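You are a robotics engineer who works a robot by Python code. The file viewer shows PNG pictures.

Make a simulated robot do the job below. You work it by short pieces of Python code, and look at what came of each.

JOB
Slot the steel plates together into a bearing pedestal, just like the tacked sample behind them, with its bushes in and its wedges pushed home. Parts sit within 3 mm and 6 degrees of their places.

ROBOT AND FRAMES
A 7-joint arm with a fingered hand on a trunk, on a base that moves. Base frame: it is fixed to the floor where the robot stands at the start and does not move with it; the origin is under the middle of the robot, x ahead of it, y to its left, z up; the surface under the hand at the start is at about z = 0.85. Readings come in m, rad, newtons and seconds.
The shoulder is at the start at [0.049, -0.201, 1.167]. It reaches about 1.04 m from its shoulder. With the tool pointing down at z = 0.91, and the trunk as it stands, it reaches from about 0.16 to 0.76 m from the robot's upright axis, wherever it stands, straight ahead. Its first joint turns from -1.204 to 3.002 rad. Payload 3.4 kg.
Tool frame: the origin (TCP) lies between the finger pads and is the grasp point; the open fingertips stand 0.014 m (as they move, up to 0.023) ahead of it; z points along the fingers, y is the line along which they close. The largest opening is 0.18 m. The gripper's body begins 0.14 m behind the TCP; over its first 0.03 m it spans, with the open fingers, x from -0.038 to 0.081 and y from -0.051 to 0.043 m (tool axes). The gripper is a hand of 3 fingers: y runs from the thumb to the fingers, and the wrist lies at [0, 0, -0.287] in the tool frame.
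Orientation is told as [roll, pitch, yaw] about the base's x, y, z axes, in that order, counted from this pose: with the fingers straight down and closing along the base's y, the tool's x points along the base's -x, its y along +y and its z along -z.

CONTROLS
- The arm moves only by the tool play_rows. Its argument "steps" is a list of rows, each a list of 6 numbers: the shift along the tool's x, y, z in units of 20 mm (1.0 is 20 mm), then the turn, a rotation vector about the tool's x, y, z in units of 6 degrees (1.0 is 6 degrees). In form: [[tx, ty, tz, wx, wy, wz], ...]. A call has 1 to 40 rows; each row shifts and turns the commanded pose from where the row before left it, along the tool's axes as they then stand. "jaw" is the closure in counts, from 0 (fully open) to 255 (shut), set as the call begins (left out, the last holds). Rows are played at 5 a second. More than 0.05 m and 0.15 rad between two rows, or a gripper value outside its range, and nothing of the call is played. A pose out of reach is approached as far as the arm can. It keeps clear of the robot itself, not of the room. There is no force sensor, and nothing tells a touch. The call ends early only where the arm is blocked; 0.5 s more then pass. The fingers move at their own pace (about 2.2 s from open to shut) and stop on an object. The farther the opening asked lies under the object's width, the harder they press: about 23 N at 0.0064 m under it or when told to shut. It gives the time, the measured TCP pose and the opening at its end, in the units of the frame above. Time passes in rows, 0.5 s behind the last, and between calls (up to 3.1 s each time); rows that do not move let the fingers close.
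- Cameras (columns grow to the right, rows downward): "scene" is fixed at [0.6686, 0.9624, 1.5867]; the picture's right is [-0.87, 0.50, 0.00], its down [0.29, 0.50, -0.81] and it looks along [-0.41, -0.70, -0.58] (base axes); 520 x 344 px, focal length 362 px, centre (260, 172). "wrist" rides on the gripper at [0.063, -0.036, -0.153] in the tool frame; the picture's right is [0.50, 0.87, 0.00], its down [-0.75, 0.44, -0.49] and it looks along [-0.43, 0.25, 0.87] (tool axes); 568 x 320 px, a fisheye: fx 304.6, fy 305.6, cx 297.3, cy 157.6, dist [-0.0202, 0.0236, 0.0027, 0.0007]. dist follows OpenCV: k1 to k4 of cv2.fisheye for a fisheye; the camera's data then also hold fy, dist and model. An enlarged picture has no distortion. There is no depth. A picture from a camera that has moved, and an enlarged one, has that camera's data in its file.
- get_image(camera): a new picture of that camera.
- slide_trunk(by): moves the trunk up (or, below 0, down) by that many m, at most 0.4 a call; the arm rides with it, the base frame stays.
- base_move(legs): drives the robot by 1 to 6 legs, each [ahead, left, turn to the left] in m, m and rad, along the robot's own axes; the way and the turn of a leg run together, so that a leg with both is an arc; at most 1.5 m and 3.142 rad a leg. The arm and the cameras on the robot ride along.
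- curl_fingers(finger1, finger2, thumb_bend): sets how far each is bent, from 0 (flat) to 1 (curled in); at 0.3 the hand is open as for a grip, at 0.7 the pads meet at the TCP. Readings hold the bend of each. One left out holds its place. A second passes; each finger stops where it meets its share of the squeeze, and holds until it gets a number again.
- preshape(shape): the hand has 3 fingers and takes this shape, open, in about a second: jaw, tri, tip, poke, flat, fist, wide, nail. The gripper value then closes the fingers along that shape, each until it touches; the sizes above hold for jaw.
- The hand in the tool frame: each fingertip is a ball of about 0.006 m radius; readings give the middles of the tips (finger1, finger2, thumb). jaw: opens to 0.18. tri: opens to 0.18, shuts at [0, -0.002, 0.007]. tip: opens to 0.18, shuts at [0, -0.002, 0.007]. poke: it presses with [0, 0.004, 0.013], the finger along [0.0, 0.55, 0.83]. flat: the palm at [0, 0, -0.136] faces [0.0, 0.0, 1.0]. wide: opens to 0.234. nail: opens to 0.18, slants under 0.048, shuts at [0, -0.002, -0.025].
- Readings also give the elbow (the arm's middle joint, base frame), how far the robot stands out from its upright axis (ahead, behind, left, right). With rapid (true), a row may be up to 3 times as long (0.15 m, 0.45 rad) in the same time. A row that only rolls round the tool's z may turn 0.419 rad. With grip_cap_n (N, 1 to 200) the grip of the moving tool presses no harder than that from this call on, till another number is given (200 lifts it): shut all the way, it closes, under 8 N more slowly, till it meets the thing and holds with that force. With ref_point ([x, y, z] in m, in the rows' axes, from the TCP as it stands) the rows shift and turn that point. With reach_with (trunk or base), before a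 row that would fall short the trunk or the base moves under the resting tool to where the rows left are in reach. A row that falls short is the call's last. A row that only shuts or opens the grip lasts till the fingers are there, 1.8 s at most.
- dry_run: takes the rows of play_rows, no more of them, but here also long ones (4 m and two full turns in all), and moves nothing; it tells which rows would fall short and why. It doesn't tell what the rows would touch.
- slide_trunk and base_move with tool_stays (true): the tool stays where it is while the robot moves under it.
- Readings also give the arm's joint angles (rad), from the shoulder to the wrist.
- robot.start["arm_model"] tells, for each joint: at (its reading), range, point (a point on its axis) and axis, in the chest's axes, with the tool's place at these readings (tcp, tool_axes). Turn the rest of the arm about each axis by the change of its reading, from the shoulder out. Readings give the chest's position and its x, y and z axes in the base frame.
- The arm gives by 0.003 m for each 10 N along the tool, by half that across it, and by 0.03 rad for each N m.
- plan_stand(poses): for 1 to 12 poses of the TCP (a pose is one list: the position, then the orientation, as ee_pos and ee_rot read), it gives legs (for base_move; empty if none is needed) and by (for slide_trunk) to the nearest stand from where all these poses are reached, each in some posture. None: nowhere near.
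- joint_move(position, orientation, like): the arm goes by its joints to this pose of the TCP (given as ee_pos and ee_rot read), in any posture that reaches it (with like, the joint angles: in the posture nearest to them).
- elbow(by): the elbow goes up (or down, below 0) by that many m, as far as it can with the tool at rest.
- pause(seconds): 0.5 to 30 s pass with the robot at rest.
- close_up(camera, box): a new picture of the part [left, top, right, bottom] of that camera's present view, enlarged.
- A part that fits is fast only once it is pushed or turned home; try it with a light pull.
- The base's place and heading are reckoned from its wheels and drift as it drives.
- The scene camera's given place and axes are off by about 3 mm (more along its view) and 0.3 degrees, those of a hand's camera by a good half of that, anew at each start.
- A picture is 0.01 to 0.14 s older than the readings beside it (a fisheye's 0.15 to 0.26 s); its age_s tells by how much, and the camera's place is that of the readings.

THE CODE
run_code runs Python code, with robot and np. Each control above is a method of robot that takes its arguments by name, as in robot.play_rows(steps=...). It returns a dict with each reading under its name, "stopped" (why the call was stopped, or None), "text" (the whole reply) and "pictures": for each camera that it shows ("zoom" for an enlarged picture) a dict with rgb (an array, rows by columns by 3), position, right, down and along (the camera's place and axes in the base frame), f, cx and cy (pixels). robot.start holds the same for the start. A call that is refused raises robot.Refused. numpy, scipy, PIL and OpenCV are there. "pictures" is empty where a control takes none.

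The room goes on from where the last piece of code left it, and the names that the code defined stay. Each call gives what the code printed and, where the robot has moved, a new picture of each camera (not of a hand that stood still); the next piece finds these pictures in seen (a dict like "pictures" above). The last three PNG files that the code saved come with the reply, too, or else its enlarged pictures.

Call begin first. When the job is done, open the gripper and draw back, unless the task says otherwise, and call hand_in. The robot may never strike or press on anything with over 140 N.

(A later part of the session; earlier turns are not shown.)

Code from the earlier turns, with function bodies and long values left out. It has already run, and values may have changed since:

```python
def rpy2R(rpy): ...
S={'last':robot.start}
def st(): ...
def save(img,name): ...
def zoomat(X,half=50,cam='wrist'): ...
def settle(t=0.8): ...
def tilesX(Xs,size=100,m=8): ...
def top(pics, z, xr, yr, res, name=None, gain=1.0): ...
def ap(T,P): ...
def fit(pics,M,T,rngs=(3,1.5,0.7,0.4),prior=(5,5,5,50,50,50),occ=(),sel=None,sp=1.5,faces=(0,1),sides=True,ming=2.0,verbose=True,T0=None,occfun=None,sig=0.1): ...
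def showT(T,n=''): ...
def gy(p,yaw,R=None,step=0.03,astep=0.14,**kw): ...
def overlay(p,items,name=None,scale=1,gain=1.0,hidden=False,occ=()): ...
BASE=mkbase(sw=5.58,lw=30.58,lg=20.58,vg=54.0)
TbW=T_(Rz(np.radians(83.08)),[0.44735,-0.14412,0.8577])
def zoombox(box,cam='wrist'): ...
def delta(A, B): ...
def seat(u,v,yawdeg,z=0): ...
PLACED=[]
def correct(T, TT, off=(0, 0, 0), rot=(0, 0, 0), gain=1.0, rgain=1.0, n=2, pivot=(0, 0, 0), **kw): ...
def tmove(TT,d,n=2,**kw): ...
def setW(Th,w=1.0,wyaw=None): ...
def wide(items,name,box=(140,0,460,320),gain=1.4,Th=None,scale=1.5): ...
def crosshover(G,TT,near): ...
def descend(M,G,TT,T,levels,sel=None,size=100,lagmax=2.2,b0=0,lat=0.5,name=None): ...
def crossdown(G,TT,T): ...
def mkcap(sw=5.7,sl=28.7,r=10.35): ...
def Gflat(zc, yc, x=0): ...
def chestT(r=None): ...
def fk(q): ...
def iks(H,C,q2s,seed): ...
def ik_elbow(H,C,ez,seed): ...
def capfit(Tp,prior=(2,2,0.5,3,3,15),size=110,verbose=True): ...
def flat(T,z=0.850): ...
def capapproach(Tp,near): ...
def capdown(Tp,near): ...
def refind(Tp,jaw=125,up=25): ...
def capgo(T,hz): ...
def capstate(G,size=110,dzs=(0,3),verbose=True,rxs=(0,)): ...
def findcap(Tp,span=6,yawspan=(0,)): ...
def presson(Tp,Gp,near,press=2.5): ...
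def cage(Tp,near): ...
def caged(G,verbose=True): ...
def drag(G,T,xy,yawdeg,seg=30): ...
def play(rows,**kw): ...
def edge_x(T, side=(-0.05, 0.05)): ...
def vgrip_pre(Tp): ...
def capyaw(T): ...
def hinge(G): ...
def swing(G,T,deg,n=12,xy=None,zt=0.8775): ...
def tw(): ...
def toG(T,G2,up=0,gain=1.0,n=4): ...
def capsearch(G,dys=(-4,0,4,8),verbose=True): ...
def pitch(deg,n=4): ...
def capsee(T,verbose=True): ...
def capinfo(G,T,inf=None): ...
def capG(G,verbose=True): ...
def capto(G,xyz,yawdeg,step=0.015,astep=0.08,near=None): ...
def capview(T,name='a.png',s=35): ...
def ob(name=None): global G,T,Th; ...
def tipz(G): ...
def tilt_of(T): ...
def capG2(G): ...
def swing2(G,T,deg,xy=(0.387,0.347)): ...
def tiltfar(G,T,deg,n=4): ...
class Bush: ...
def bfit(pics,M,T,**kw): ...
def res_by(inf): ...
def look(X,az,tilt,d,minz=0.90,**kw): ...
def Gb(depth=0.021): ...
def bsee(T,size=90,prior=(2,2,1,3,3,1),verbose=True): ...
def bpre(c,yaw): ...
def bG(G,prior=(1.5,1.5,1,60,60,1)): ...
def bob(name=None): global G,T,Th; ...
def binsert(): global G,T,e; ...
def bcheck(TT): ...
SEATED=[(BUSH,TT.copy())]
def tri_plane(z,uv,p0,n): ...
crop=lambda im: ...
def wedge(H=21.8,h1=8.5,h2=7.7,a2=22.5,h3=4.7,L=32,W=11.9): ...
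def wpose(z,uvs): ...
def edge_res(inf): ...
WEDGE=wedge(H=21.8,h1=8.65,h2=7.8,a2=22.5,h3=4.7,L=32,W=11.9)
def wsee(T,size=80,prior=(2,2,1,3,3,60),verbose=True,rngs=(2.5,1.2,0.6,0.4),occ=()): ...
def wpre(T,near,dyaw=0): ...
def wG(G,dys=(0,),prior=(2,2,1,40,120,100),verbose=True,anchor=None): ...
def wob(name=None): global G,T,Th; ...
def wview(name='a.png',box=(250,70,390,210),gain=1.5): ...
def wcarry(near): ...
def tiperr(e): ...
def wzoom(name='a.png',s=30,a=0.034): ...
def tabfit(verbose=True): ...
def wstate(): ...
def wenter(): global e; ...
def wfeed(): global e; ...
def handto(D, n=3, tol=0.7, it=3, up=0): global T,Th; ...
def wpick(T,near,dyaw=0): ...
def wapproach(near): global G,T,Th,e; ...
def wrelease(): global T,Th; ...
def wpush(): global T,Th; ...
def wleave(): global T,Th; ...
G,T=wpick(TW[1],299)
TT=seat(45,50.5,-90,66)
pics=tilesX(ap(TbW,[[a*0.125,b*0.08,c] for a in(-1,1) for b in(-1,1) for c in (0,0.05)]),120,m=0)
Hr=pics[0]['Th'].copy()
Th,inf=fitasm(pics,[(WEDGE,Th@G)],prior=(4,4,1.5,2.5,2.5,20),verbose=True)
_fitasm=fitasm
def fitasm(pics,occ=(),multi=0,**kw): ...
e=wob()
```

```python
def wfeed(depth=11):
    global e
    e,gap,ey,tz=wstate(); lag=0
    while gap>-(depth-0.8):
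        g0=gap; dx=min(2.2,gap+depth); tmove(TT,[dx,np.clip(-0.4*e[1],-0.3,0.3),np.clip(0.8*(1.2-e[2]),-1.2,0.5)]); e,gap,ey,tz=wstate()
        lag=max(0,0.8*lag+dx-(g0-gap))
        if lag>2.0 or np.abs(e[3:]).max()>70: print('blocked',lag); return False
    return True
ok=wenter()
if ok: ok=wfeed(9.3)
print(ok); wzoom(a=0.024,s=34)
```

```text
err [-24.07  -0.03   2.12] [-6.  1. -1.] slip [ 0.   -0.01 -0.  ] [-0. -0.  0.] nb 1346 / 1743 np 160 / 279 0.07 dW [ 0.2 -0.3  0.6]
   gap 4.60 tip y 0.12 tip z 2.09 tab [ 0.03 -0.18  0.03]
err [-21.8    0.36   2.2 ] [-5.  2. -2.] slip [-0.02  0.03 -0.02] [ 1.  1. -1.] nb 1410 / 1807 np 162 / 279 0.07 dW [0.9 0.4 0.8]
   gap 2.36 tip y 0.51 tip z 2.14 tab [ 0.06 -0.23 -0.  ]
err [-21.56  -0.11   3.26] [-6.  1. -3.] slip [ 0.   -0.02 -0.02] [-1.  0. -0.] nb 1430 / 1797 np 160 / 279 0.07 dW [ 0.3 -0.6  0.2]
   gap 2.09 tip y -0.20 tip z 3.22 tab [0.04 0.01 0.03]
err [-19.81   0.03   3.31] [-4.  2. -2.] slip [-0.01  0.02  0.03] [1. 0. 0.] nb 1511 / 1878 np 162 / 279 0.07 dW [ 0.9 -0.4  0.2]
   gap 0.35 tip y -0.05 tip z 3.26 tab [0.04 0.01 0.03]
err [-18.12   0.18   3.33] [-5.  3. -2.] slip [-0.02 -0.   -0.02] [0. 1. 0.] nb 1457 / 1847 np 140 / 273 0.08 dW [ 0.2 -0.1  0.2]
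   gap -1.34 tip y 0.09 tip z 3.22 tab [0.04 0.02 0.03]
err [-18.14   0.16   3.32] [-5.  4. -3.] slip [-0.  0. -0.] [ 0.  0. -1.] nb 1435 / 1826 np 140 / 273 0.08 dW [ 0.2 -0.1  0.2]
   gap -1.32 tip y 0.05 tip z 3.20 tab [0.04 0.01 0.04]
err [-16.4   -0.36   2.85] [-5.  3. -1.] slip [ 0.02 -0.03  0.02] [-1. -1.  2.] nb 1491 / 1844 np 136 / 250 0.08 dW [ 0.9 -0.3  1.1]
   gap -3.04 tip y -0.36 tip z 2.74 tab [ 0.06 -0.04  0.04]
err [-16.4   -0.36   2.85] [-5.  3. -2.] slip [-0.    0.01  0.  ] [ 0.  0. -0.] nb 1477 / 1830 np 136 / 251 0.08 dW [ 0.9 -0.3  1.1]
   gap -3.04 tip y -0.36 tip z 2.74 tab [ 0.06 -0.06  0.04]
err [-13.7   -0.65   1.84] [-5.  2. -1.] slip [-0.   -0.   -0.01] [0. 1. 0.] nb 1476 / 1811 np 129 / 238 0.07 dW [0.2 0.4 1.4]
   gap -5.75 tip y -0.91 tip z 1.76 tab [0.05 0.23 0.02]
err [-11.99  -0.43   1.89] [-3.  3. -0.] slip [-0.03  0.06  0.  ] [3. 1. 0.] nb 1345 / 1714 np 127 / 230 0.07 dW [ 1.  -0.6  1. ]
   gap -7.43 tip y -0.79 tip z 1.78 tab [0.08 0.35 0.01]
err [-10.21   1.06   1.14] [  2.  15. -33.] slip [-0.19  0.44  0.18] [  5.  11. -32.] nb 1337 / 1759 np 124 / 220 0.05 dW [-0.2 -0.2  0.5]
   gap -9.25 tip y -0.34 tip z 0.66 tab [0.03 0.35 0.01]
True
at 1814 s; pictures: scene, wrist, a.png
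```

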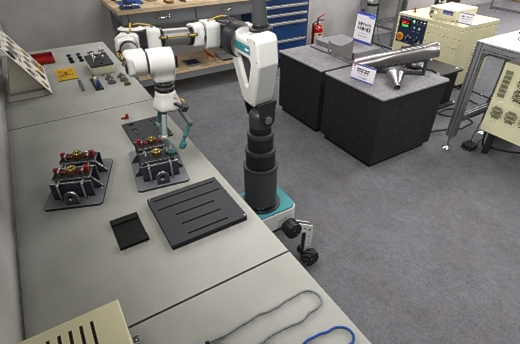

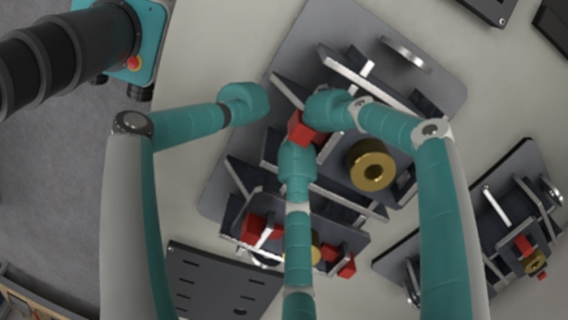

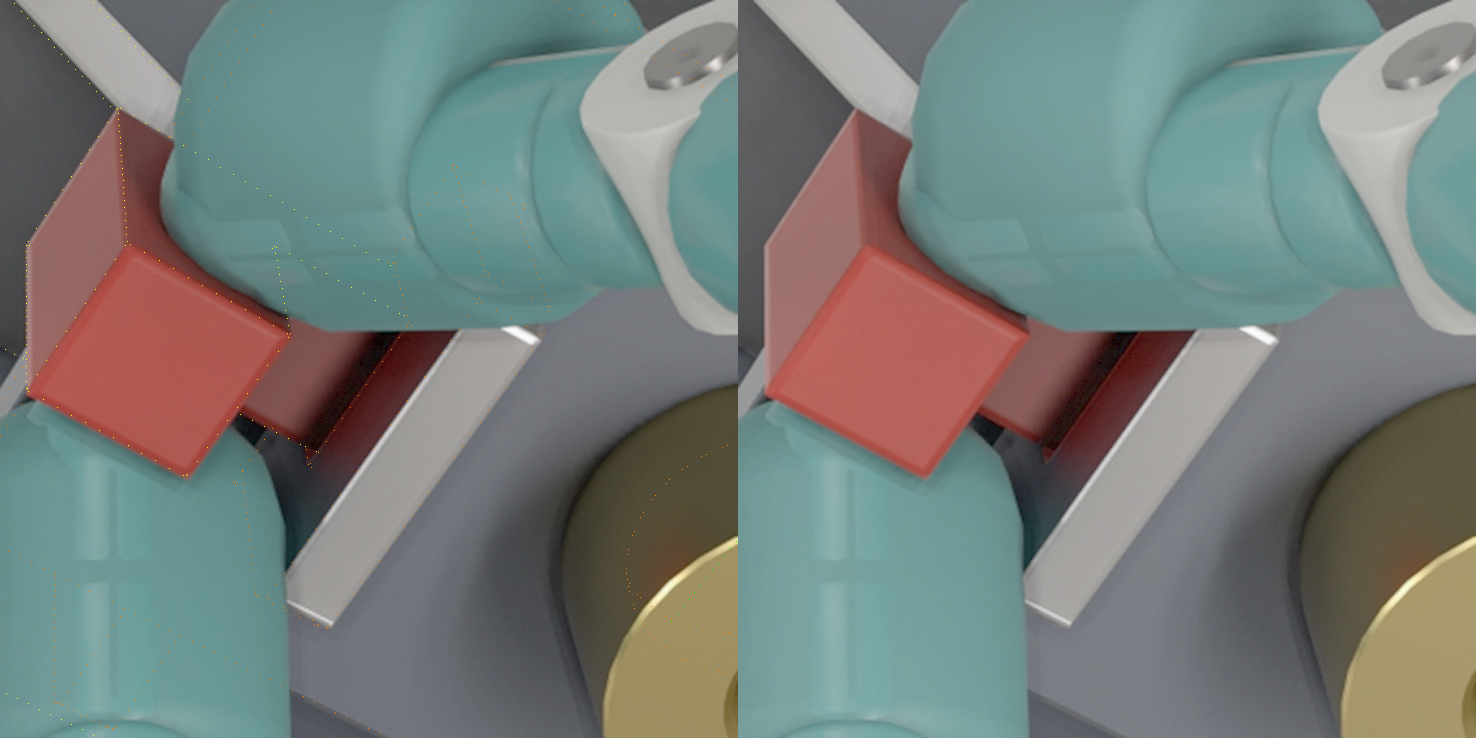

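```python
wrelease(); wpush()
```

```text
curl 0.661 None [0.66, 0.65, 0.61] None w 0.0219 tips [[14.2, 7.0, 7.0], [-16.3, 8.1, 8.8], [0.0, -27.2, 7.6]]
free wedge [-9.29  1.31  1.43] [ -7.  -7. -17.] 243 / 310 asm 1386 / 1790 dW [-0.1 -0.1  0.5  1.3  1.5  0.6]
curl 0.55 0.575 [0.55, 0.55, 0.57] None w 0.0501 tips [[34.0, 19.8, 6.6], [-33.5, 20.8, 9.0], [-0.6, -35.9, 6.9]]
free wedge [-9.29  1.04  1.02] [ -4.   2. -12.] 281 / 322 asm 1605 / 2032 dW [0.5 0.1 1.3 1.  2.  0.6]
free wedge [-9.13  1.3   1.15] [  5.  -1. -31.] 287 / 339 asm 1600 / 1923 dW [ 0.9  1.1  0.6  0.1  0.3 -0.5]
free wedge [-9.11  1.32  0.82] [  4.  -2. -30.] 281 / 336 asm 1518 / 1829 dW [ 0.8 -0.2  0.9 -0.3 -0.6 -0.3]
free wedge [-9.12  1.33  0.93] [  5.  -3. -29.] 290 / 336 asm 1499 / 1790 dW [ 0.2 -0.7  0.7 -0.7 -0.2 -0.4]
[ 0.3  0.1 -0.5  6.   5.1 -4.4]
curl None 0.61 [0.55, 0.55, 0.61] None w 0.043 tips [[34.0, 19.8, 6.6], [-33.5, 20.8, 9.0], [0.3, -26.6, 7.6]]
free wedge [-9.11  1.37  0.88] [  7.   0. -35.] 279 / 336 asm 1478 / 1784 dW [ 0.2 -0.7  0.7 -0.7 -0.  -0.4]
curl None 0.63 [0.55, 0.55, 0.63] None w 0.0392 tips [[34.0, 19.8, 6.6], [-33.5, 20.8, 9.0], [0.4, -22.4, 6.5]]
free wedge [-4.63  1.31  1.15] [  5.   2. -39.] 270 / 338 asm 1473 / 1770 dW [ 0.2 -0.7  0.8 -0.5  0.3 -0.5]
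curl None 0.65 [0.55, 0.55, 0.65] None w 0.0358 tips [[34.0, 19.8, 6.6], [-33.5, 20.8, 9.0], [-0.1, -17.2, 6.5]]
free wedge [0.13 1.24 1.14] [ -5.  -1. -45.] 311 / 341 asm 1433 / 1731 dW [ 0.2 -0.7  0.7 -0.6  0.3 -0.6]
curl None 0.672 [0.55, 0.55, 0.68] None w 0.0327 tips [[34.0, 19.8, 6.6], [-33.5, 20.8, 9.0], [0.4, -13.2, 8.0]]
free wedge [1.16 0.73 1.16] [-6. -1. -4.] 287 / 329 asm 1261 / 1688 dW [-0.7  0.   0.9 -0.6 -1.6 -1.9]
  tab off [ 0.53 -0.29 -0.01] 164 / 210
at 1831 s; pictures: scene, wrist, a.png
```

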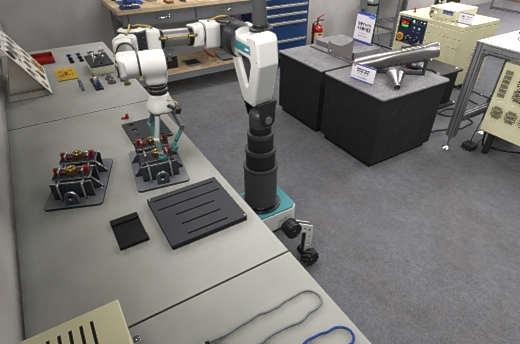

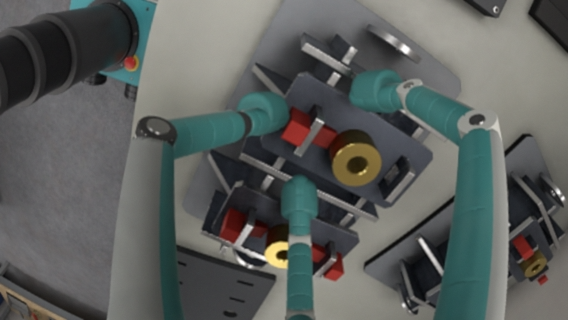

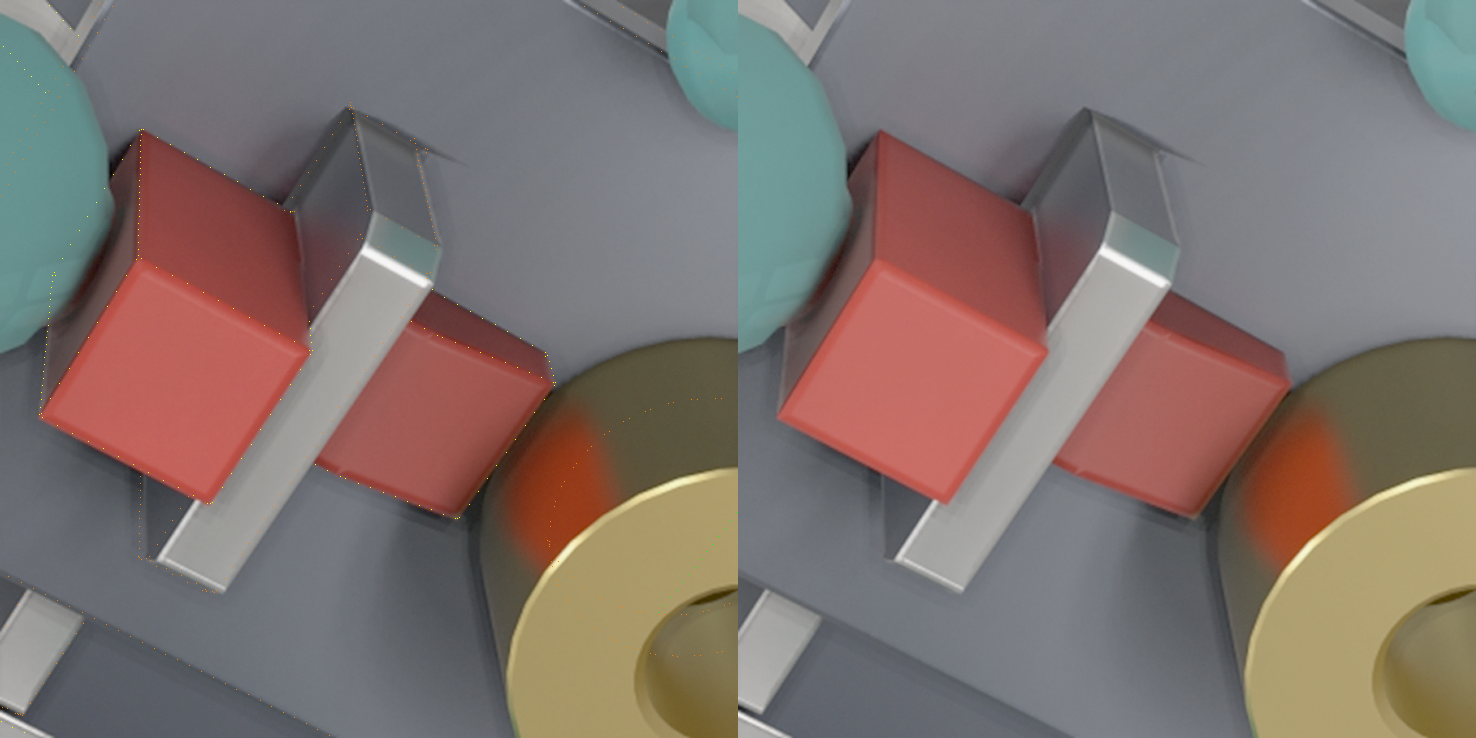

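```python
wleave()
gy([0.46,-0.53,0.99],255,rpy2R([0,0,np.radians(255)])); settle(0.7); st(); print(S['last']['elbow'])
z=zoomat([0.46,-0.58,0.858],40); WP4=z
top([z],0.850,(0.42,0.51),(-0.625,-0.535),0.00015,'b.png',gain=1.3); save(z['rgb'],'a.png')
```

```text
curl None 0.58 [0.55, 0.55, 0.57] None w 0.0502 tips [[34.0, 19.8, 6.6], [-33.5, 20.8, 9.0], [-0.1, -35.9, 7.0]]
free wedge [0.86 0.43 1.1 ] [-1. -3.  5.] 314 / 343 asm 1432 / 1748 dW [-0.1 -0.3  0.6 -0.2  0.8 -0.7]
  tab off [ 0.05 -0.1   0.03] 184 / 209
free wedge [0.84 0.46 1.27] [ 1. -3.  4.] 315 / 347 asm 1583 / 1974 dW [ 0.2  0.3  1.   0.1  1.4 -0.9]
curl 0.47 0.47 [0.47, 0.47, 0.47] None w 0.085 tips [[50.1, 28.6, 7.1], [-50.6, 28.8, 8.0], [-0.3, -58.0, 6.5]]
pos [0.4603, -0.5303, 0.9889] rot [-0.002, -0.003, -1.83] w 0.085 t 1843.0 q [1.677, 1.08, -1.388, 1.782, -1.515, 1.78, -2.162]
[0.2163, -0.7809, 1.2052]
at 1843 s; pictures: scene, wrist, b.png, a.png
```

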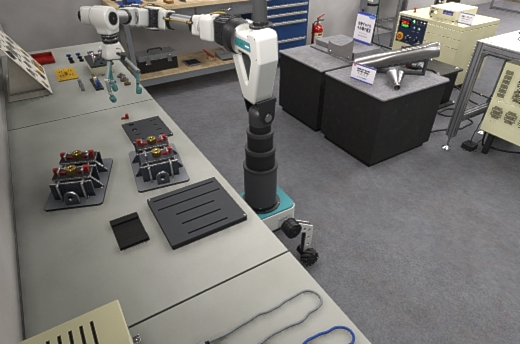

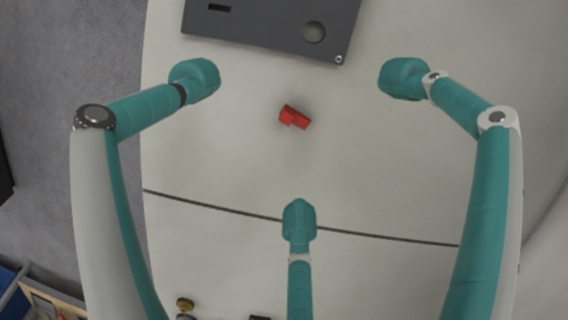

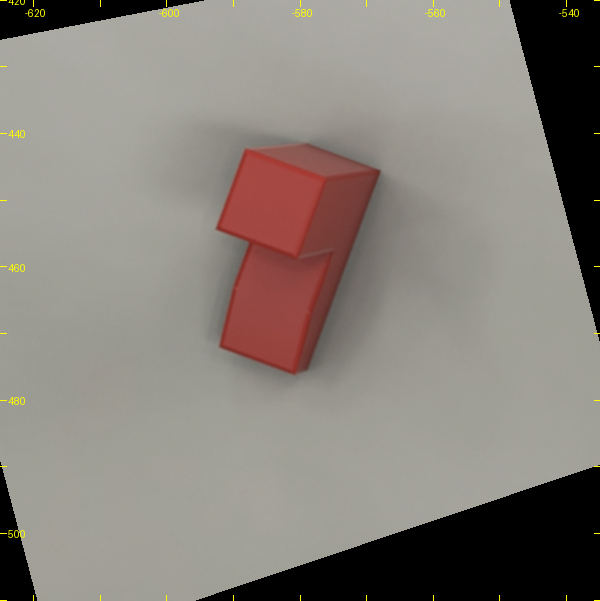

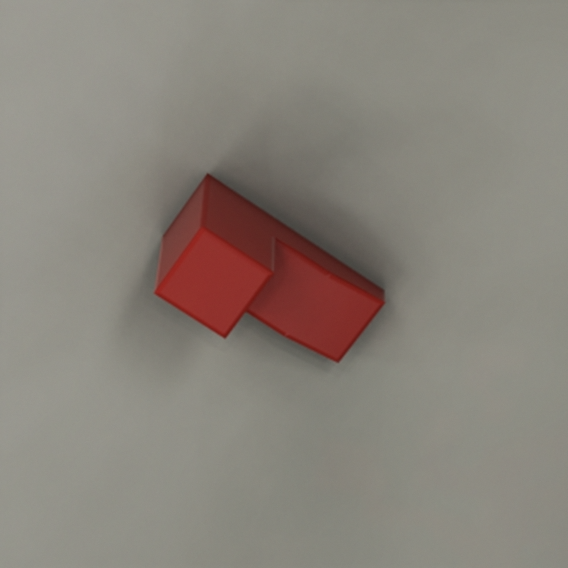

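```python
T4=wpose(WP4,[[208,174],[383.5,290]]); T4,inf=fit(WP4,WEDGE,T4,prior=(3,3,1,3,3,50),rngs=(1.5,0.8,0.5),sp=0.7); showT(T4)
_wsee=wsee
def wsee(T,**kw):
    G,T=_wsee(T,**kw)
    _,inf=fit(S['wp'],WEDGE,T,prior=(1,1,1,3,3,10),rngs=(0.6,),sp=0.6,verbose=False)
    if inf['n']<0.4*inf['nv']: raise RuntimeError('wedge fit poor')
    return G,T
G,T=wpick(T4,250)
```

```text
wedge inl 266 / 281 / 282 rms 0.070 dx [-0.25  0.22  0.05  0.55 -0.74  0.61] sd [0.06 0.21 0.54 2.5  2.34 3.37]
 t [ 443.39 -573.51  850.04] rpy deg [  0.04  -0.03 -20.11]
curl 0.635 0.61 [0.62, 0.63, 0.61] None w 0.0285 tips [[20.7, 12.2, 6.5], [-19.7, 10.9, 8.4], [0.5, -27.4, 6.5]]
pos [0.4542, -0.5684, 0.9078] rot [0.0, -0.004, -1.913] w 0.0271 t 1848.9 q [1.534, 1.182, -1.415, 1.808, -1.607, 1.635, -2.164]
wedge [ 443.2 -573.4  849.9] [  0.   -0.1 -20.2] G [-0.5 -0.3 58.1] [ 4.  0. -2.] 214 / 321
wedge [ 443.  -573.1  850.7] [  0.   -0.1 -20.1] G [ 0.5  0.5 36. ] [ 5.  1. -1.] 228 / 320
wedge [ 443.1 -573.   850.5] [ -0.   -0.1 -20.2] G [-0.6  1.6 23.5] [ 4.  1. -1.] 274 / 319
wedge [ 443.9 -573.5  850.6] [ -0.   -0.  -20.1] G [ 0.2 -0.4 22.4] [ 4.  1. -1.] 273 / 319
wedge [ 444.  -573.2  850.3] [ -0.   -0.  -20.1] G [ 0.4  0.3 22. ] [ 4.  1. -1.] 276 / 319
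[0.1809, -0.7973, 1.1718]
curl 0.655 None [0.65, 0.65, 0.61] None w 0.0239 tips [[16.0, 8.9, 6.6], [-15.8, 8.6, 8.0], [0.5, -27.4, 6.5]]
curl 0.715 None [0.68, 0.68, 0.61] None w 0.0181 tips [[10.9, 4.3, 8.0], [-10.3, 4.4, 7.9], [0.5, -27.4, 6.5]]
wedge [ 441.3 -571.4  850.4] [ -0.1  -0.1 -22.3] G [ 1.2 -2.7 22. ] [  2.   1. -40.] 233 / 382 0.05
wedge [ 439.4 -571.6  856.4] [ -0.7   1.7 -22.9] G [ 1.2 -2.9 21.8] [ -9.  31. -49.] 231 / 380 0.05
wedge [ 438.9 -571.   875.8] [ -0.9   1.7 -22.9] G [ 1.  -2.8 22.1] [-10.  31. -49.] 226 / 380 0.07
w 0.0183 tips [[11.0, 4.7, 8.7], [-10.3, 4.4, 7.9], [0.5, -27.4, 6.5]]
at 1862 s; pictures: scene, wrist, a.png
```

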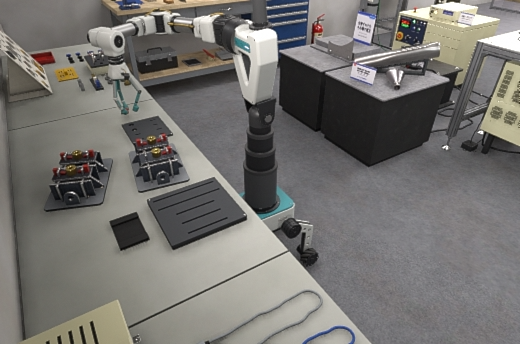

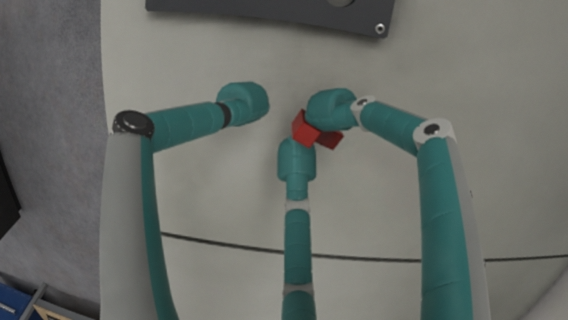

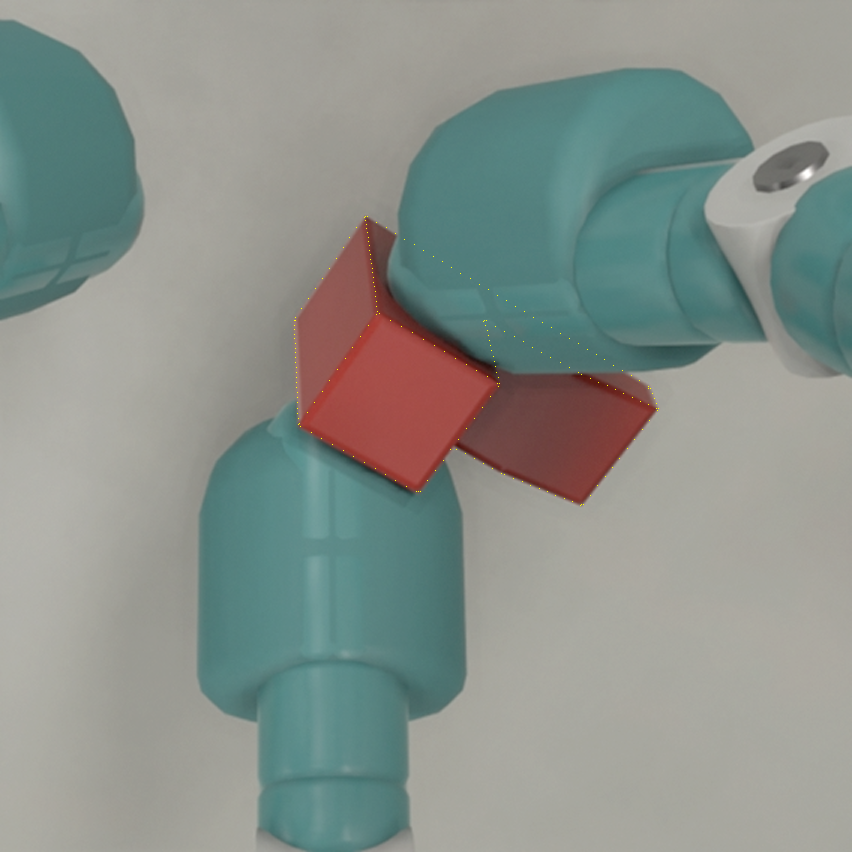

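```python
TT=seat(45,-50.5,90,66); showT(TT); wapproach(86)
```

```text
t [ 502.9  -105.53  924.  ] rpy deg [  0.     0.   173.08]
wedge [ 536.6 -108.8  973.9] [ -0.3   1.  172.2] G [ 1.3 -3.1 21.7] [ -9.  50. -57.] 215 / 379 0.05
pos [0.5408, -0.1023, 0.9957] rot [0.031, 0.004, 1.5] w 0.0183 t 1871.0 q [1.761, -0.009, -1.499, 0.983, -1.491, 1.712, 1.084]
[0.389, -0.4153, 1.2391]
err [-31.38   1.33  16.94] [ 2. -2. -0.] slip [-0.03  0.01  0.06] [-1. -1.  1.] nb 1742 / 2106 np 160 / 277 0.05 dW [-0.2 -1.6  0.1]
W corr [-0.2 -1.6  0.1  1.2 -0.6 -2. ]
err [-26.26  -0.58   5.76] [ 3. -1. -1.] slip [-0.02 -0.    0.  ] [-0.  2. -0.] nb 1648 / 1937 np 173 / 277 0.04 dW [1.3 0.8 1.3]
err [-23.72  -0.34   2.91] [ 5.  1. -1.] slip [-0.   -0.02 -0.02] [0. 2. 0.] nb 1608 / 1879 np 174 / 277 0.05 dW [1.7 1.6 0.8]
   gap 4.00 tip y -0.53 tip z 2.87 tab [-0.22  0.16  0.05]
at 1876 s; pictures: scene, wrist, a.png
```

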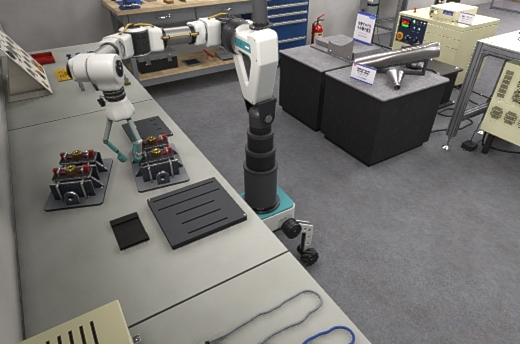

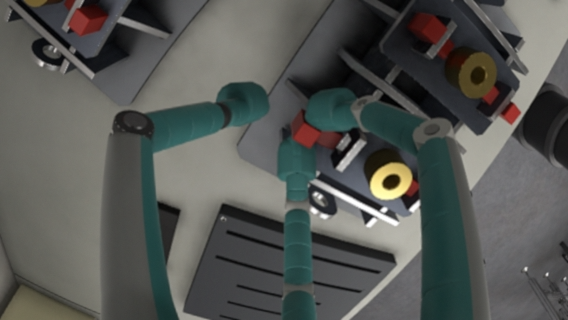

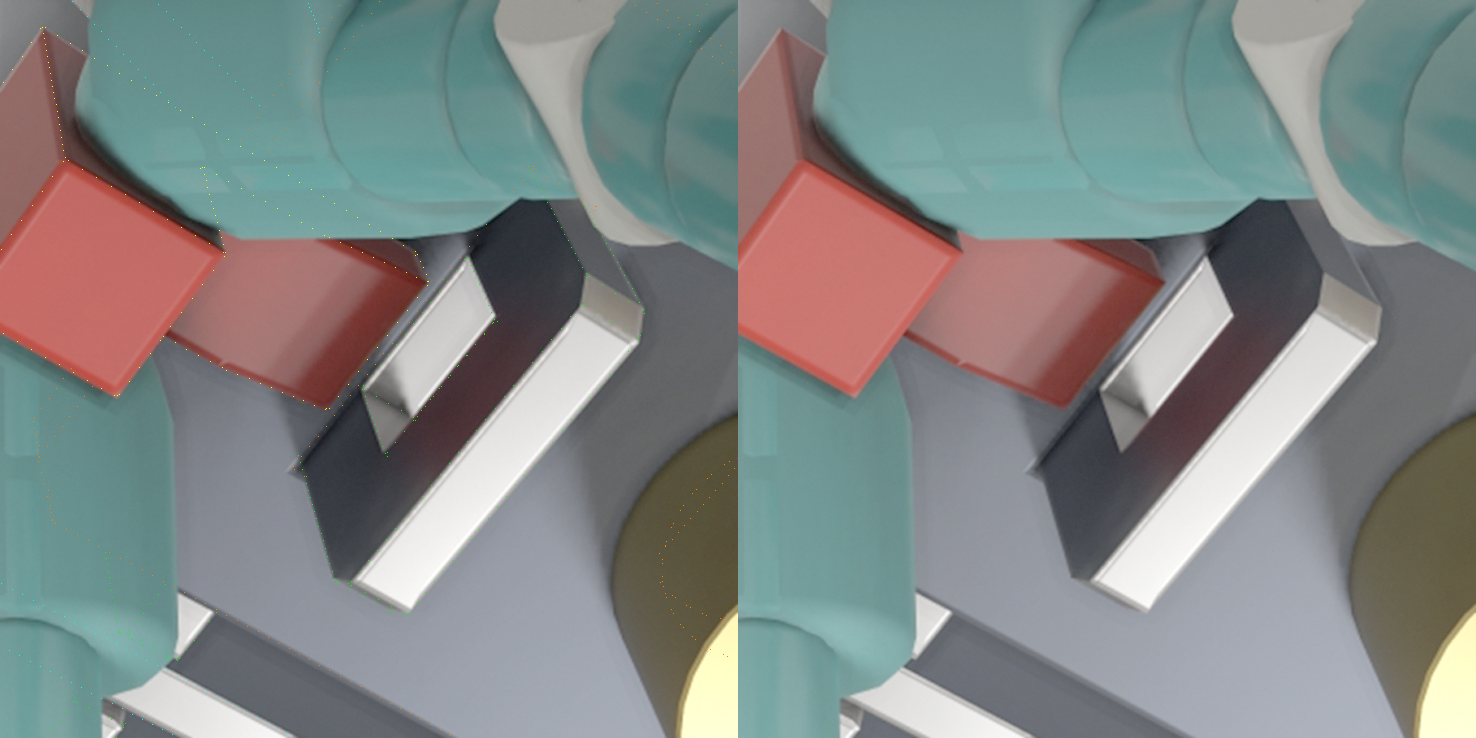

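```python
ok=wenter()
if ok: ok=wfeed(10.5)
print(ok); wzoom(a=0.024,s=34)
```

```text
err [-23.74  -0.33   2.91] [ 5.  1. -1.] slip [-0.    0.01 -0.  ] [ 0. -0. -0.] nb 1606 / 1883 np 175 / 277 0.05 dW [1.7 1.6 0.8]
   gap 4.00 tip y -0.53 tip z 2.88 tab [-0.24  0.17  0.06]
err [-21.22  -0.34   1.85] [ 4. -0. -1.] slip [ 0.   -0.01 -0.  ] [-0. -0. -0.] nb 1502 / 1819 np 177 / 277 0.05 dW [0.9 0.9 0.6]
   gap 1.43 tip y -0.55 tip z 1.86 tab [-0.29  0.18 -0.01]
err [-21.24   0.92   1.84] [ 4. -0. -1.] slip [-0.    0.    0.01] [-0.  0. -0.] nb 1494 / 1831 np 176 / 277 0.05 dW [1.9 1.6 0.7]
   gap 1.45 tip y 0.71 tip z 1.85 tab [-0.29  0.17  0.01]
err [-21.06  -0.06   1.81] [ 4.  1. -1.] slip [ 0.   -0.01 -0.02] [-0. -0.  0.] nb 1556 / 1878 np 177 / 277 0.05 dW [0.9 0.7 1.5]
   gap 1.32 tip y -0.27 tip z 1.77 tab [-0.24  0.16  0.02]
err [-21.42   0.41   2.69] [ 4.  1. -1.] slip [ 0.   -0.   -0.01] [-0. -0. -0.] nb 1549 / 1854 np 176 / 277 0.05 dW [1.2 0.9 1.4]
   gap 1.65 tip y 0.17 tip z 2.67 tab [-0.28  0.19  0.01]
err [-20.45   0.25   2.58] [ 4.  1. -1.] slip [-0.    0.    0.02] [ 0.  0. -0.] nb 1574 / 1882 np 176 / 277 0.05 dW [1.2 1.  0.9]
   gap 0.68 tip y 0.03 tip z 2.55 tab [-0.27  0.18  0.02]
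err [-18.91   1.14   2.43] [ 3.  1. -1.] slip [-0.   -0.01  0.01] [-1.  0.  0.] nb 1496 / 1826 np 172 / 277 0.05 dW [0.5 1.1 0.4]
   gap -0.82 tip y 0.93 tip z 2.40 tab [-0.23  0.18  0.01]
err [-17.48   0.77   3.67] [ 4.  1. -2.] slip [-0.01  0.03  0.06] [ 0. -2. -0.] nb 1514 / 1808 np 150 / 249 0.04 dW [0.9 0.8 0.6]
   gap -2.23 tip y 0.54 tip z 3.63 tab [-0.2   0.18  0.06]
err [-16.91   0.67   2.23] [ 3. -1. -1.] slip [-0.   -0.    0.01] [-0.  0.  0.] nb 1495 / 1804 np 151 / 248 0.05 dW [1.3 1.4 1.7]
   gap -2.63 tip y 0.71 tip z 2.28 tab [-0.05 -0.07 -0.  ]
err [-15.2    0.37   2.27] [ 3. -1. -1.] slip [-0.   -0.   -0.01] [ 0.  0. -0.] nb 1418 / 1714 np 146 / 242 0.04 dW [1.2 0.6 1.2]
   gap -4.63 tip y 0.09 tip z 2.30 tab [-0.33  0.24  0.06]
err [-15.21   0.37   2.28] [ 3. -1. -1.] slip [-0. -0.  0.] [-0.  0.  0.] nb 1429 / 1722 np 146 / 242 0.05 dW [1.2 0.6 1.2]
   gap -4.63 tip y 0.09 tip z 2.30 tab [-0.34  0.24  0.07]
err [-13.11  -0.31   1.28] [ 1. -1. -2.] slip [-0.04 -0.13 -0.  ] [-3. -1. -1.] nb 1435 / 1687 np 138 / 236 0.05 dW [1.2 1.4 1.3]
   gap -6.72 tip y -0.62 tip z 1.31 tab [-0.33  0.24  0.01]
err [-10.43   0.16   1.6 ] [-1. -4. -3.] slip [ 0.05  0.01 -0.06] [ 0. -1. -1.] nb 1382 / 1655 np 131 / 221 0.06 dW [1.4 0.1 0.8]
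   gap -9.32 tip y -0.17 tip z 1.73 tab [-0.25  0.23  0.  ]
err [-9.97  0.03  1.26] [-1. -3. -3.] slip [-0.02 -0.12  0.04] [-0.  1. -1.] nb 1389 / 1652 np 129 / 219 0.06 dW [1.4 0.1 0.8]
   gap -9.79 tip y -0.32 tip z 1.34 tab [-0.26  0.23 -0.  ]
True
at 1892 s; pictures: scene, wrist, a.png
```

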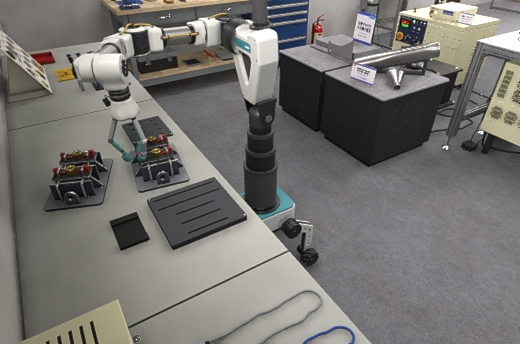

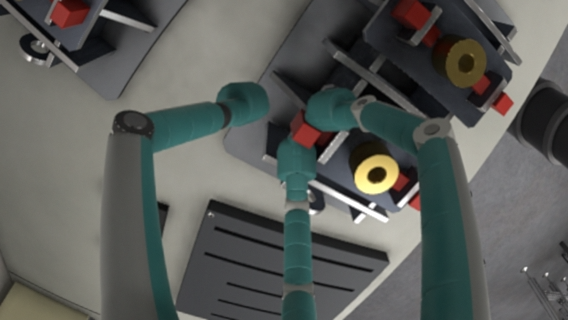

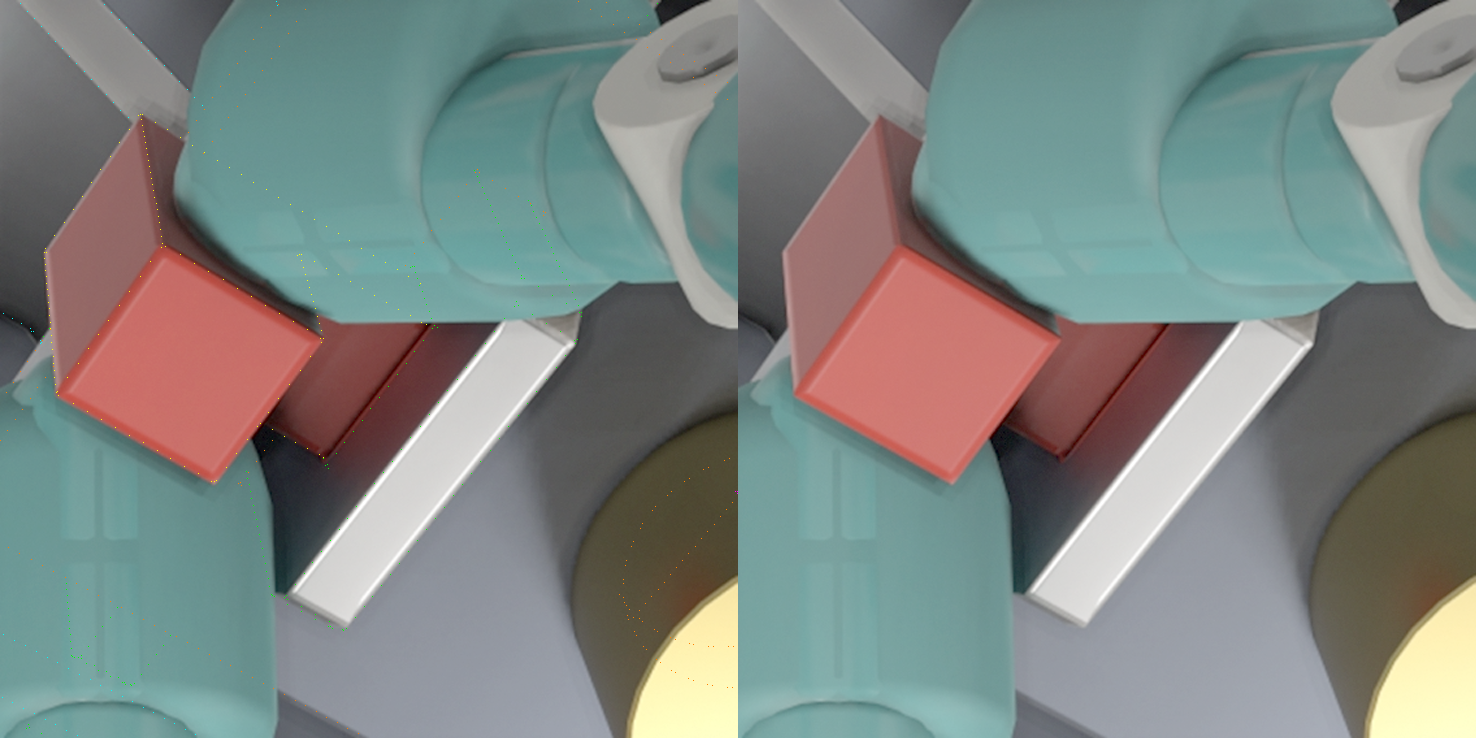

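```python
wrelease(); wpush()
```

```text
curl 0.654 None [0.65, 0.65, 0.61] None w 0.0238 tips [[14.4, 9.3, 7.2], [-14.4, 8.1, 7.8], [0.5, -27.4, 6.5]]
free wedge [-8.96  0.43  1.72] [ 1. -1.  2.] 241 / 293 asm 1390 / 1676 dW [ 0.5  1.6  0.9  0.3  1.5 -0.5]
curl 0.55 0.575 [0.55, 0.55, 0.57] None w 0.0497 tips [[33.6, 19.9, 7.6], [-34.2, 20.0, 7.1], [-0.2, -34.7, 8.2]]
free wedge [-8.95  0.41  1.98] [ 1. -4.  7.] 245 / 320 asm 1521 / 1809 dW [ 0.9  1.   0.7 -2.1 -0.  -0.7]
free wedge [-8.71  0.26  1.36] [-0. -1. 11.] 325 / 339 asm 1330 / 1714 dW [ 1.3  1.8 -0.1  0.1  1.4  1.5]
free wedge [-8.67  0.23  1.3 ] [ 1. -2. 12.] 325 / 340 asm 1386 / 1718 dW [ 1.8  1.3  1.2 -0.2  1.6  0.2]
free wedge [-8.67  0.23  1.32] [ 0. -2. 12.] 320 / 339 asm 1367 / 1672 dW [ 0.5  1.2  0.5 -0.4  1.9  0.6]
[-0.2  1.1 -0.3 -2.1 -5.  -6.1]
curl None 0.61 [0.55, 0.55, 0.61] None w 0.0423 tips [[33.6, 19.9, 7.6], [-34.2, 20.0, 7.1], [-0.7, -27.3, 7.0]]
free wedge [-8.67  0.27  1.26] [ 2. -0.  7.] 323 / 339 asm 1372 / 1659 dW [ 0.5  1.2  0.5 -0.5  1.9  0.6]
curl None 0.63 [0.55, 0.55, 0.63] None w 0.0396 tips [[33.6, 19.9, 7.6], [-34.2, 20.0, 7.1], [0.4, -22.7, 6.2]]
free wedge [-5.36  0.42  1.42] [ 2.  1. -6.] 300 / 338 asm 1352 / 1629 dW [ 0.5  1.2  0.5 -0.4  1.9  0.6]
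curl None 0.65 [0.55, 0.55, 0.65] None w 0.0357 tips [[33.6, 19.9, 7.6], [-34.2, 20.0, 7.1], [-0.4, -17.6, 8.1]]
free wedge [-0.56  0.47  1.4 ] [  2.  -1. -18.] 286 / 341 asm 1336 / 1598 dW [ 0.5  1.2  0.6 -0.4  2.   0.7]
curl None 0.672 [0.55, 0.55, 0.67] None w 0.0329 tips [[33.6, 19.9, 7.6], [-34.2, 20.0, 7.1], [0.0, -14.2, 6.8]]
free wedge [1.   0.43 1.42] [ 5. -0. -7.] 298 / 344 asm 1156 / 1489 dW [ 2.7  0.3  1.5 -2.1  2.  -2.1]
  tab off [0.31 0.16 0.02] 169 / 222
at 1909 s; pictures: scene, wrist, a.png
```

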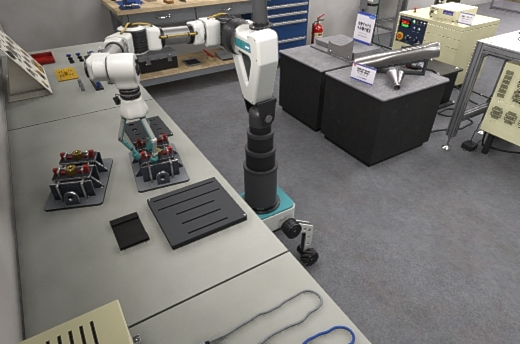

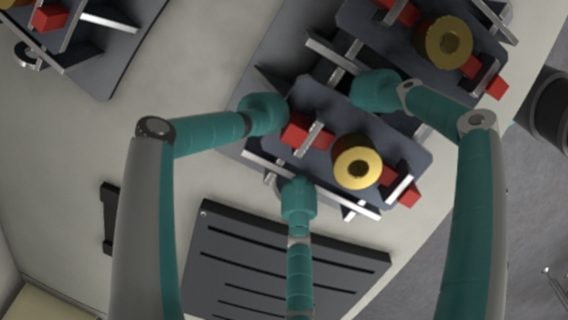

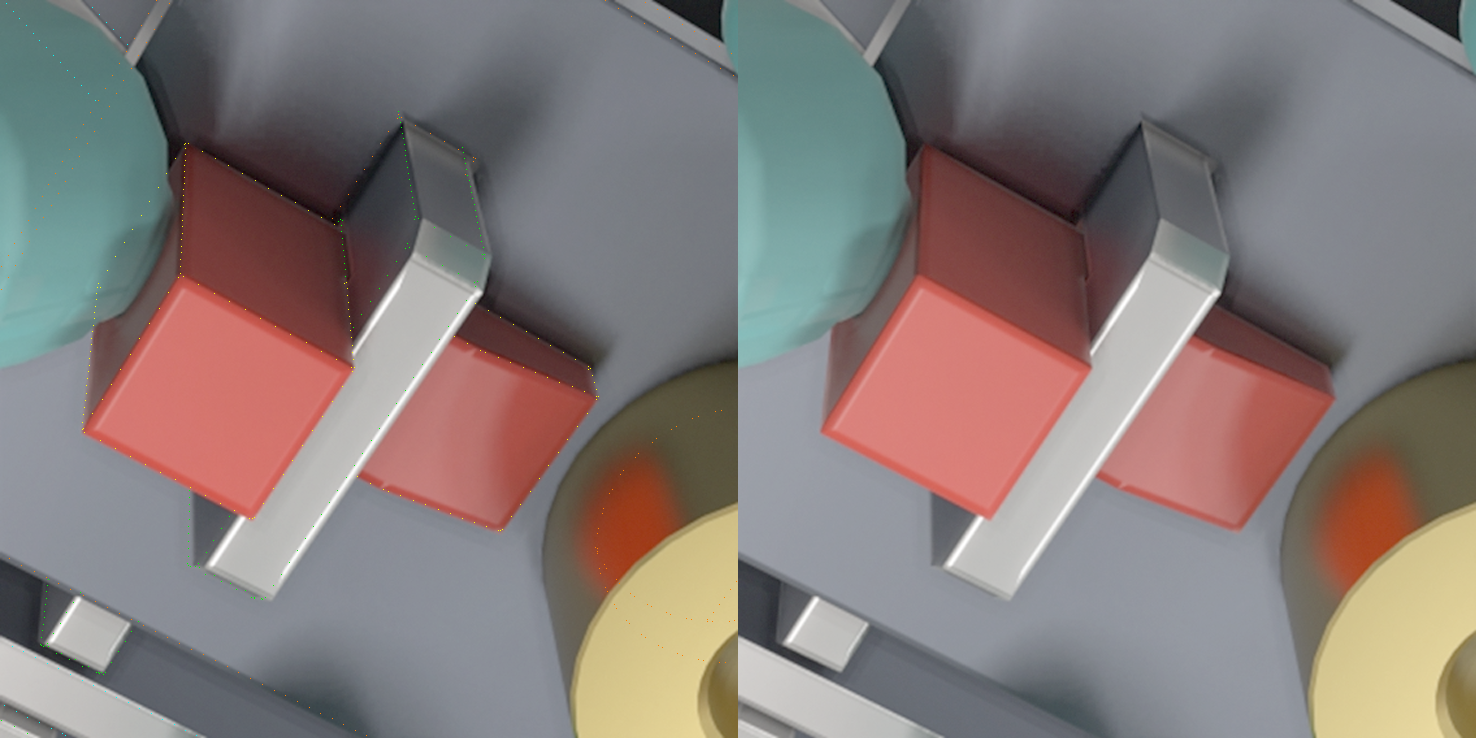

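```python
wleave()
def fullpics(Tb,size=100):
    return tilesX(ap(Tb,[[a*0.128,b*0.083,c] for a in(-1,1) for b in(-1,1) for c in (0,0.06)]),size,m=0)
def lookat(X,az,tilt,d):
    look(X,az,tilt,d,minz=0.975)
gy([0.46,-0.14,1.06],150,rpy2R([0,0,np.radians(150)]),jaw=0); settle(0.5)
VIEWS=[]
for az,tilt,d in ((173+0,8,0.40),(263,8,0.40),(113,8,0.40)):
    lookat(TbW[:3,3]+[0,0,0.035],az,tilt,d); st()
    pics=fullpics(TbW); Hr=pics[0]['Th'].copy(); Th,inf=fitasm(pics,multi=3.5,verbose=True); Th,inf=fitasm(pics,verbose=True); print(np.round(delta(Hr,Th),1)); VIEWS.append(pics)
    z=zoombox([200,60,400,260]); save(overlay(z,[],None,1.5,1.4),'v%d.png'%len(VIEWS))
```

```text
curl None 0.58 [0.55, 0.55, 0.57] None w 0.0499 tips [[33.6, 19.9, 7.6], [-34.2, 20.0, 7.1], [-0.5, -36.0, 7.1]]
free wedge [0.7  0.14 1.24] [ 2. -2. -1.] 306 / 344 asm 1359 / 1638 dW [ 1.5  1.2  1.   0.6 -0.1  1.8]
  tab off [-0.16  0.1  -0.03] 186 / 222
free wedge [0.68 0.18 1.45] [ 3. -2. -0.] 322 / 348 asm 1499 / 1687 dW [ 1.7  1.7  1.1  1.4 -0.5  0.7]
curl 0.47 0.47 [0.47, 0.47, 0.47] None w 0.086 tips [[49.3, 28.8, 8.0], [-50.1, 29.5, 7.7], [-0.6, -57.8, 7.1]]
tcp [ 0.603 -0.157  1.069] lowest tip 1.047
pos [0.6056, -0.1559, 1.0703] rot [0.071, -0.118, 2.493] w 0.1797 t 1920.4 q [1.883, -0.087, -1.513, 0.506, -1.396, 1.89, -0.283]
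best start -3.5 0.0 1473 / 1713 / 2001
best start 0 0 2733 / 3165 / 3630
[ 0.9  0.5  1.2  0.8 -1.   1. ]
tcp [0.473 0.011 1.069] lowest tip 1.047
pos [0.4719, 0.01, 1.07] rot [0.07, -0.124, -2.23] w 0.1797 t 1924.3 q [1.906, -0.41, -1.534, 0.604, -1.426, 1.866, -1.456]
best start 0.0 -3.5 1101 / 1488 / 1706
best start 0 0 1940 / 2763 / 3098
[ 0.5  1.1  1.6  1.4 -2.5  2.9]
tcp [ 0.513 -0.276  1.069] lowest tip 1.047
pos [0.5147, -0.2763, 1.0679] rot [0.069, -0.127, 1.453] w 0.1797 t 1929.4 q [1.815, 0.508, -1.524, 1.417, -1.307, 1.658, 1.063]
best start -3.5 0.0 1218 / 1525 / 1778
best start 0 0 2280 / 2868 / 3278
[ 1.1  0.7  1.4 -0.6 -1.1  1.6]
at 1929 s; pictures: scene, wrist, v1.png, v2.png, v3.png
```

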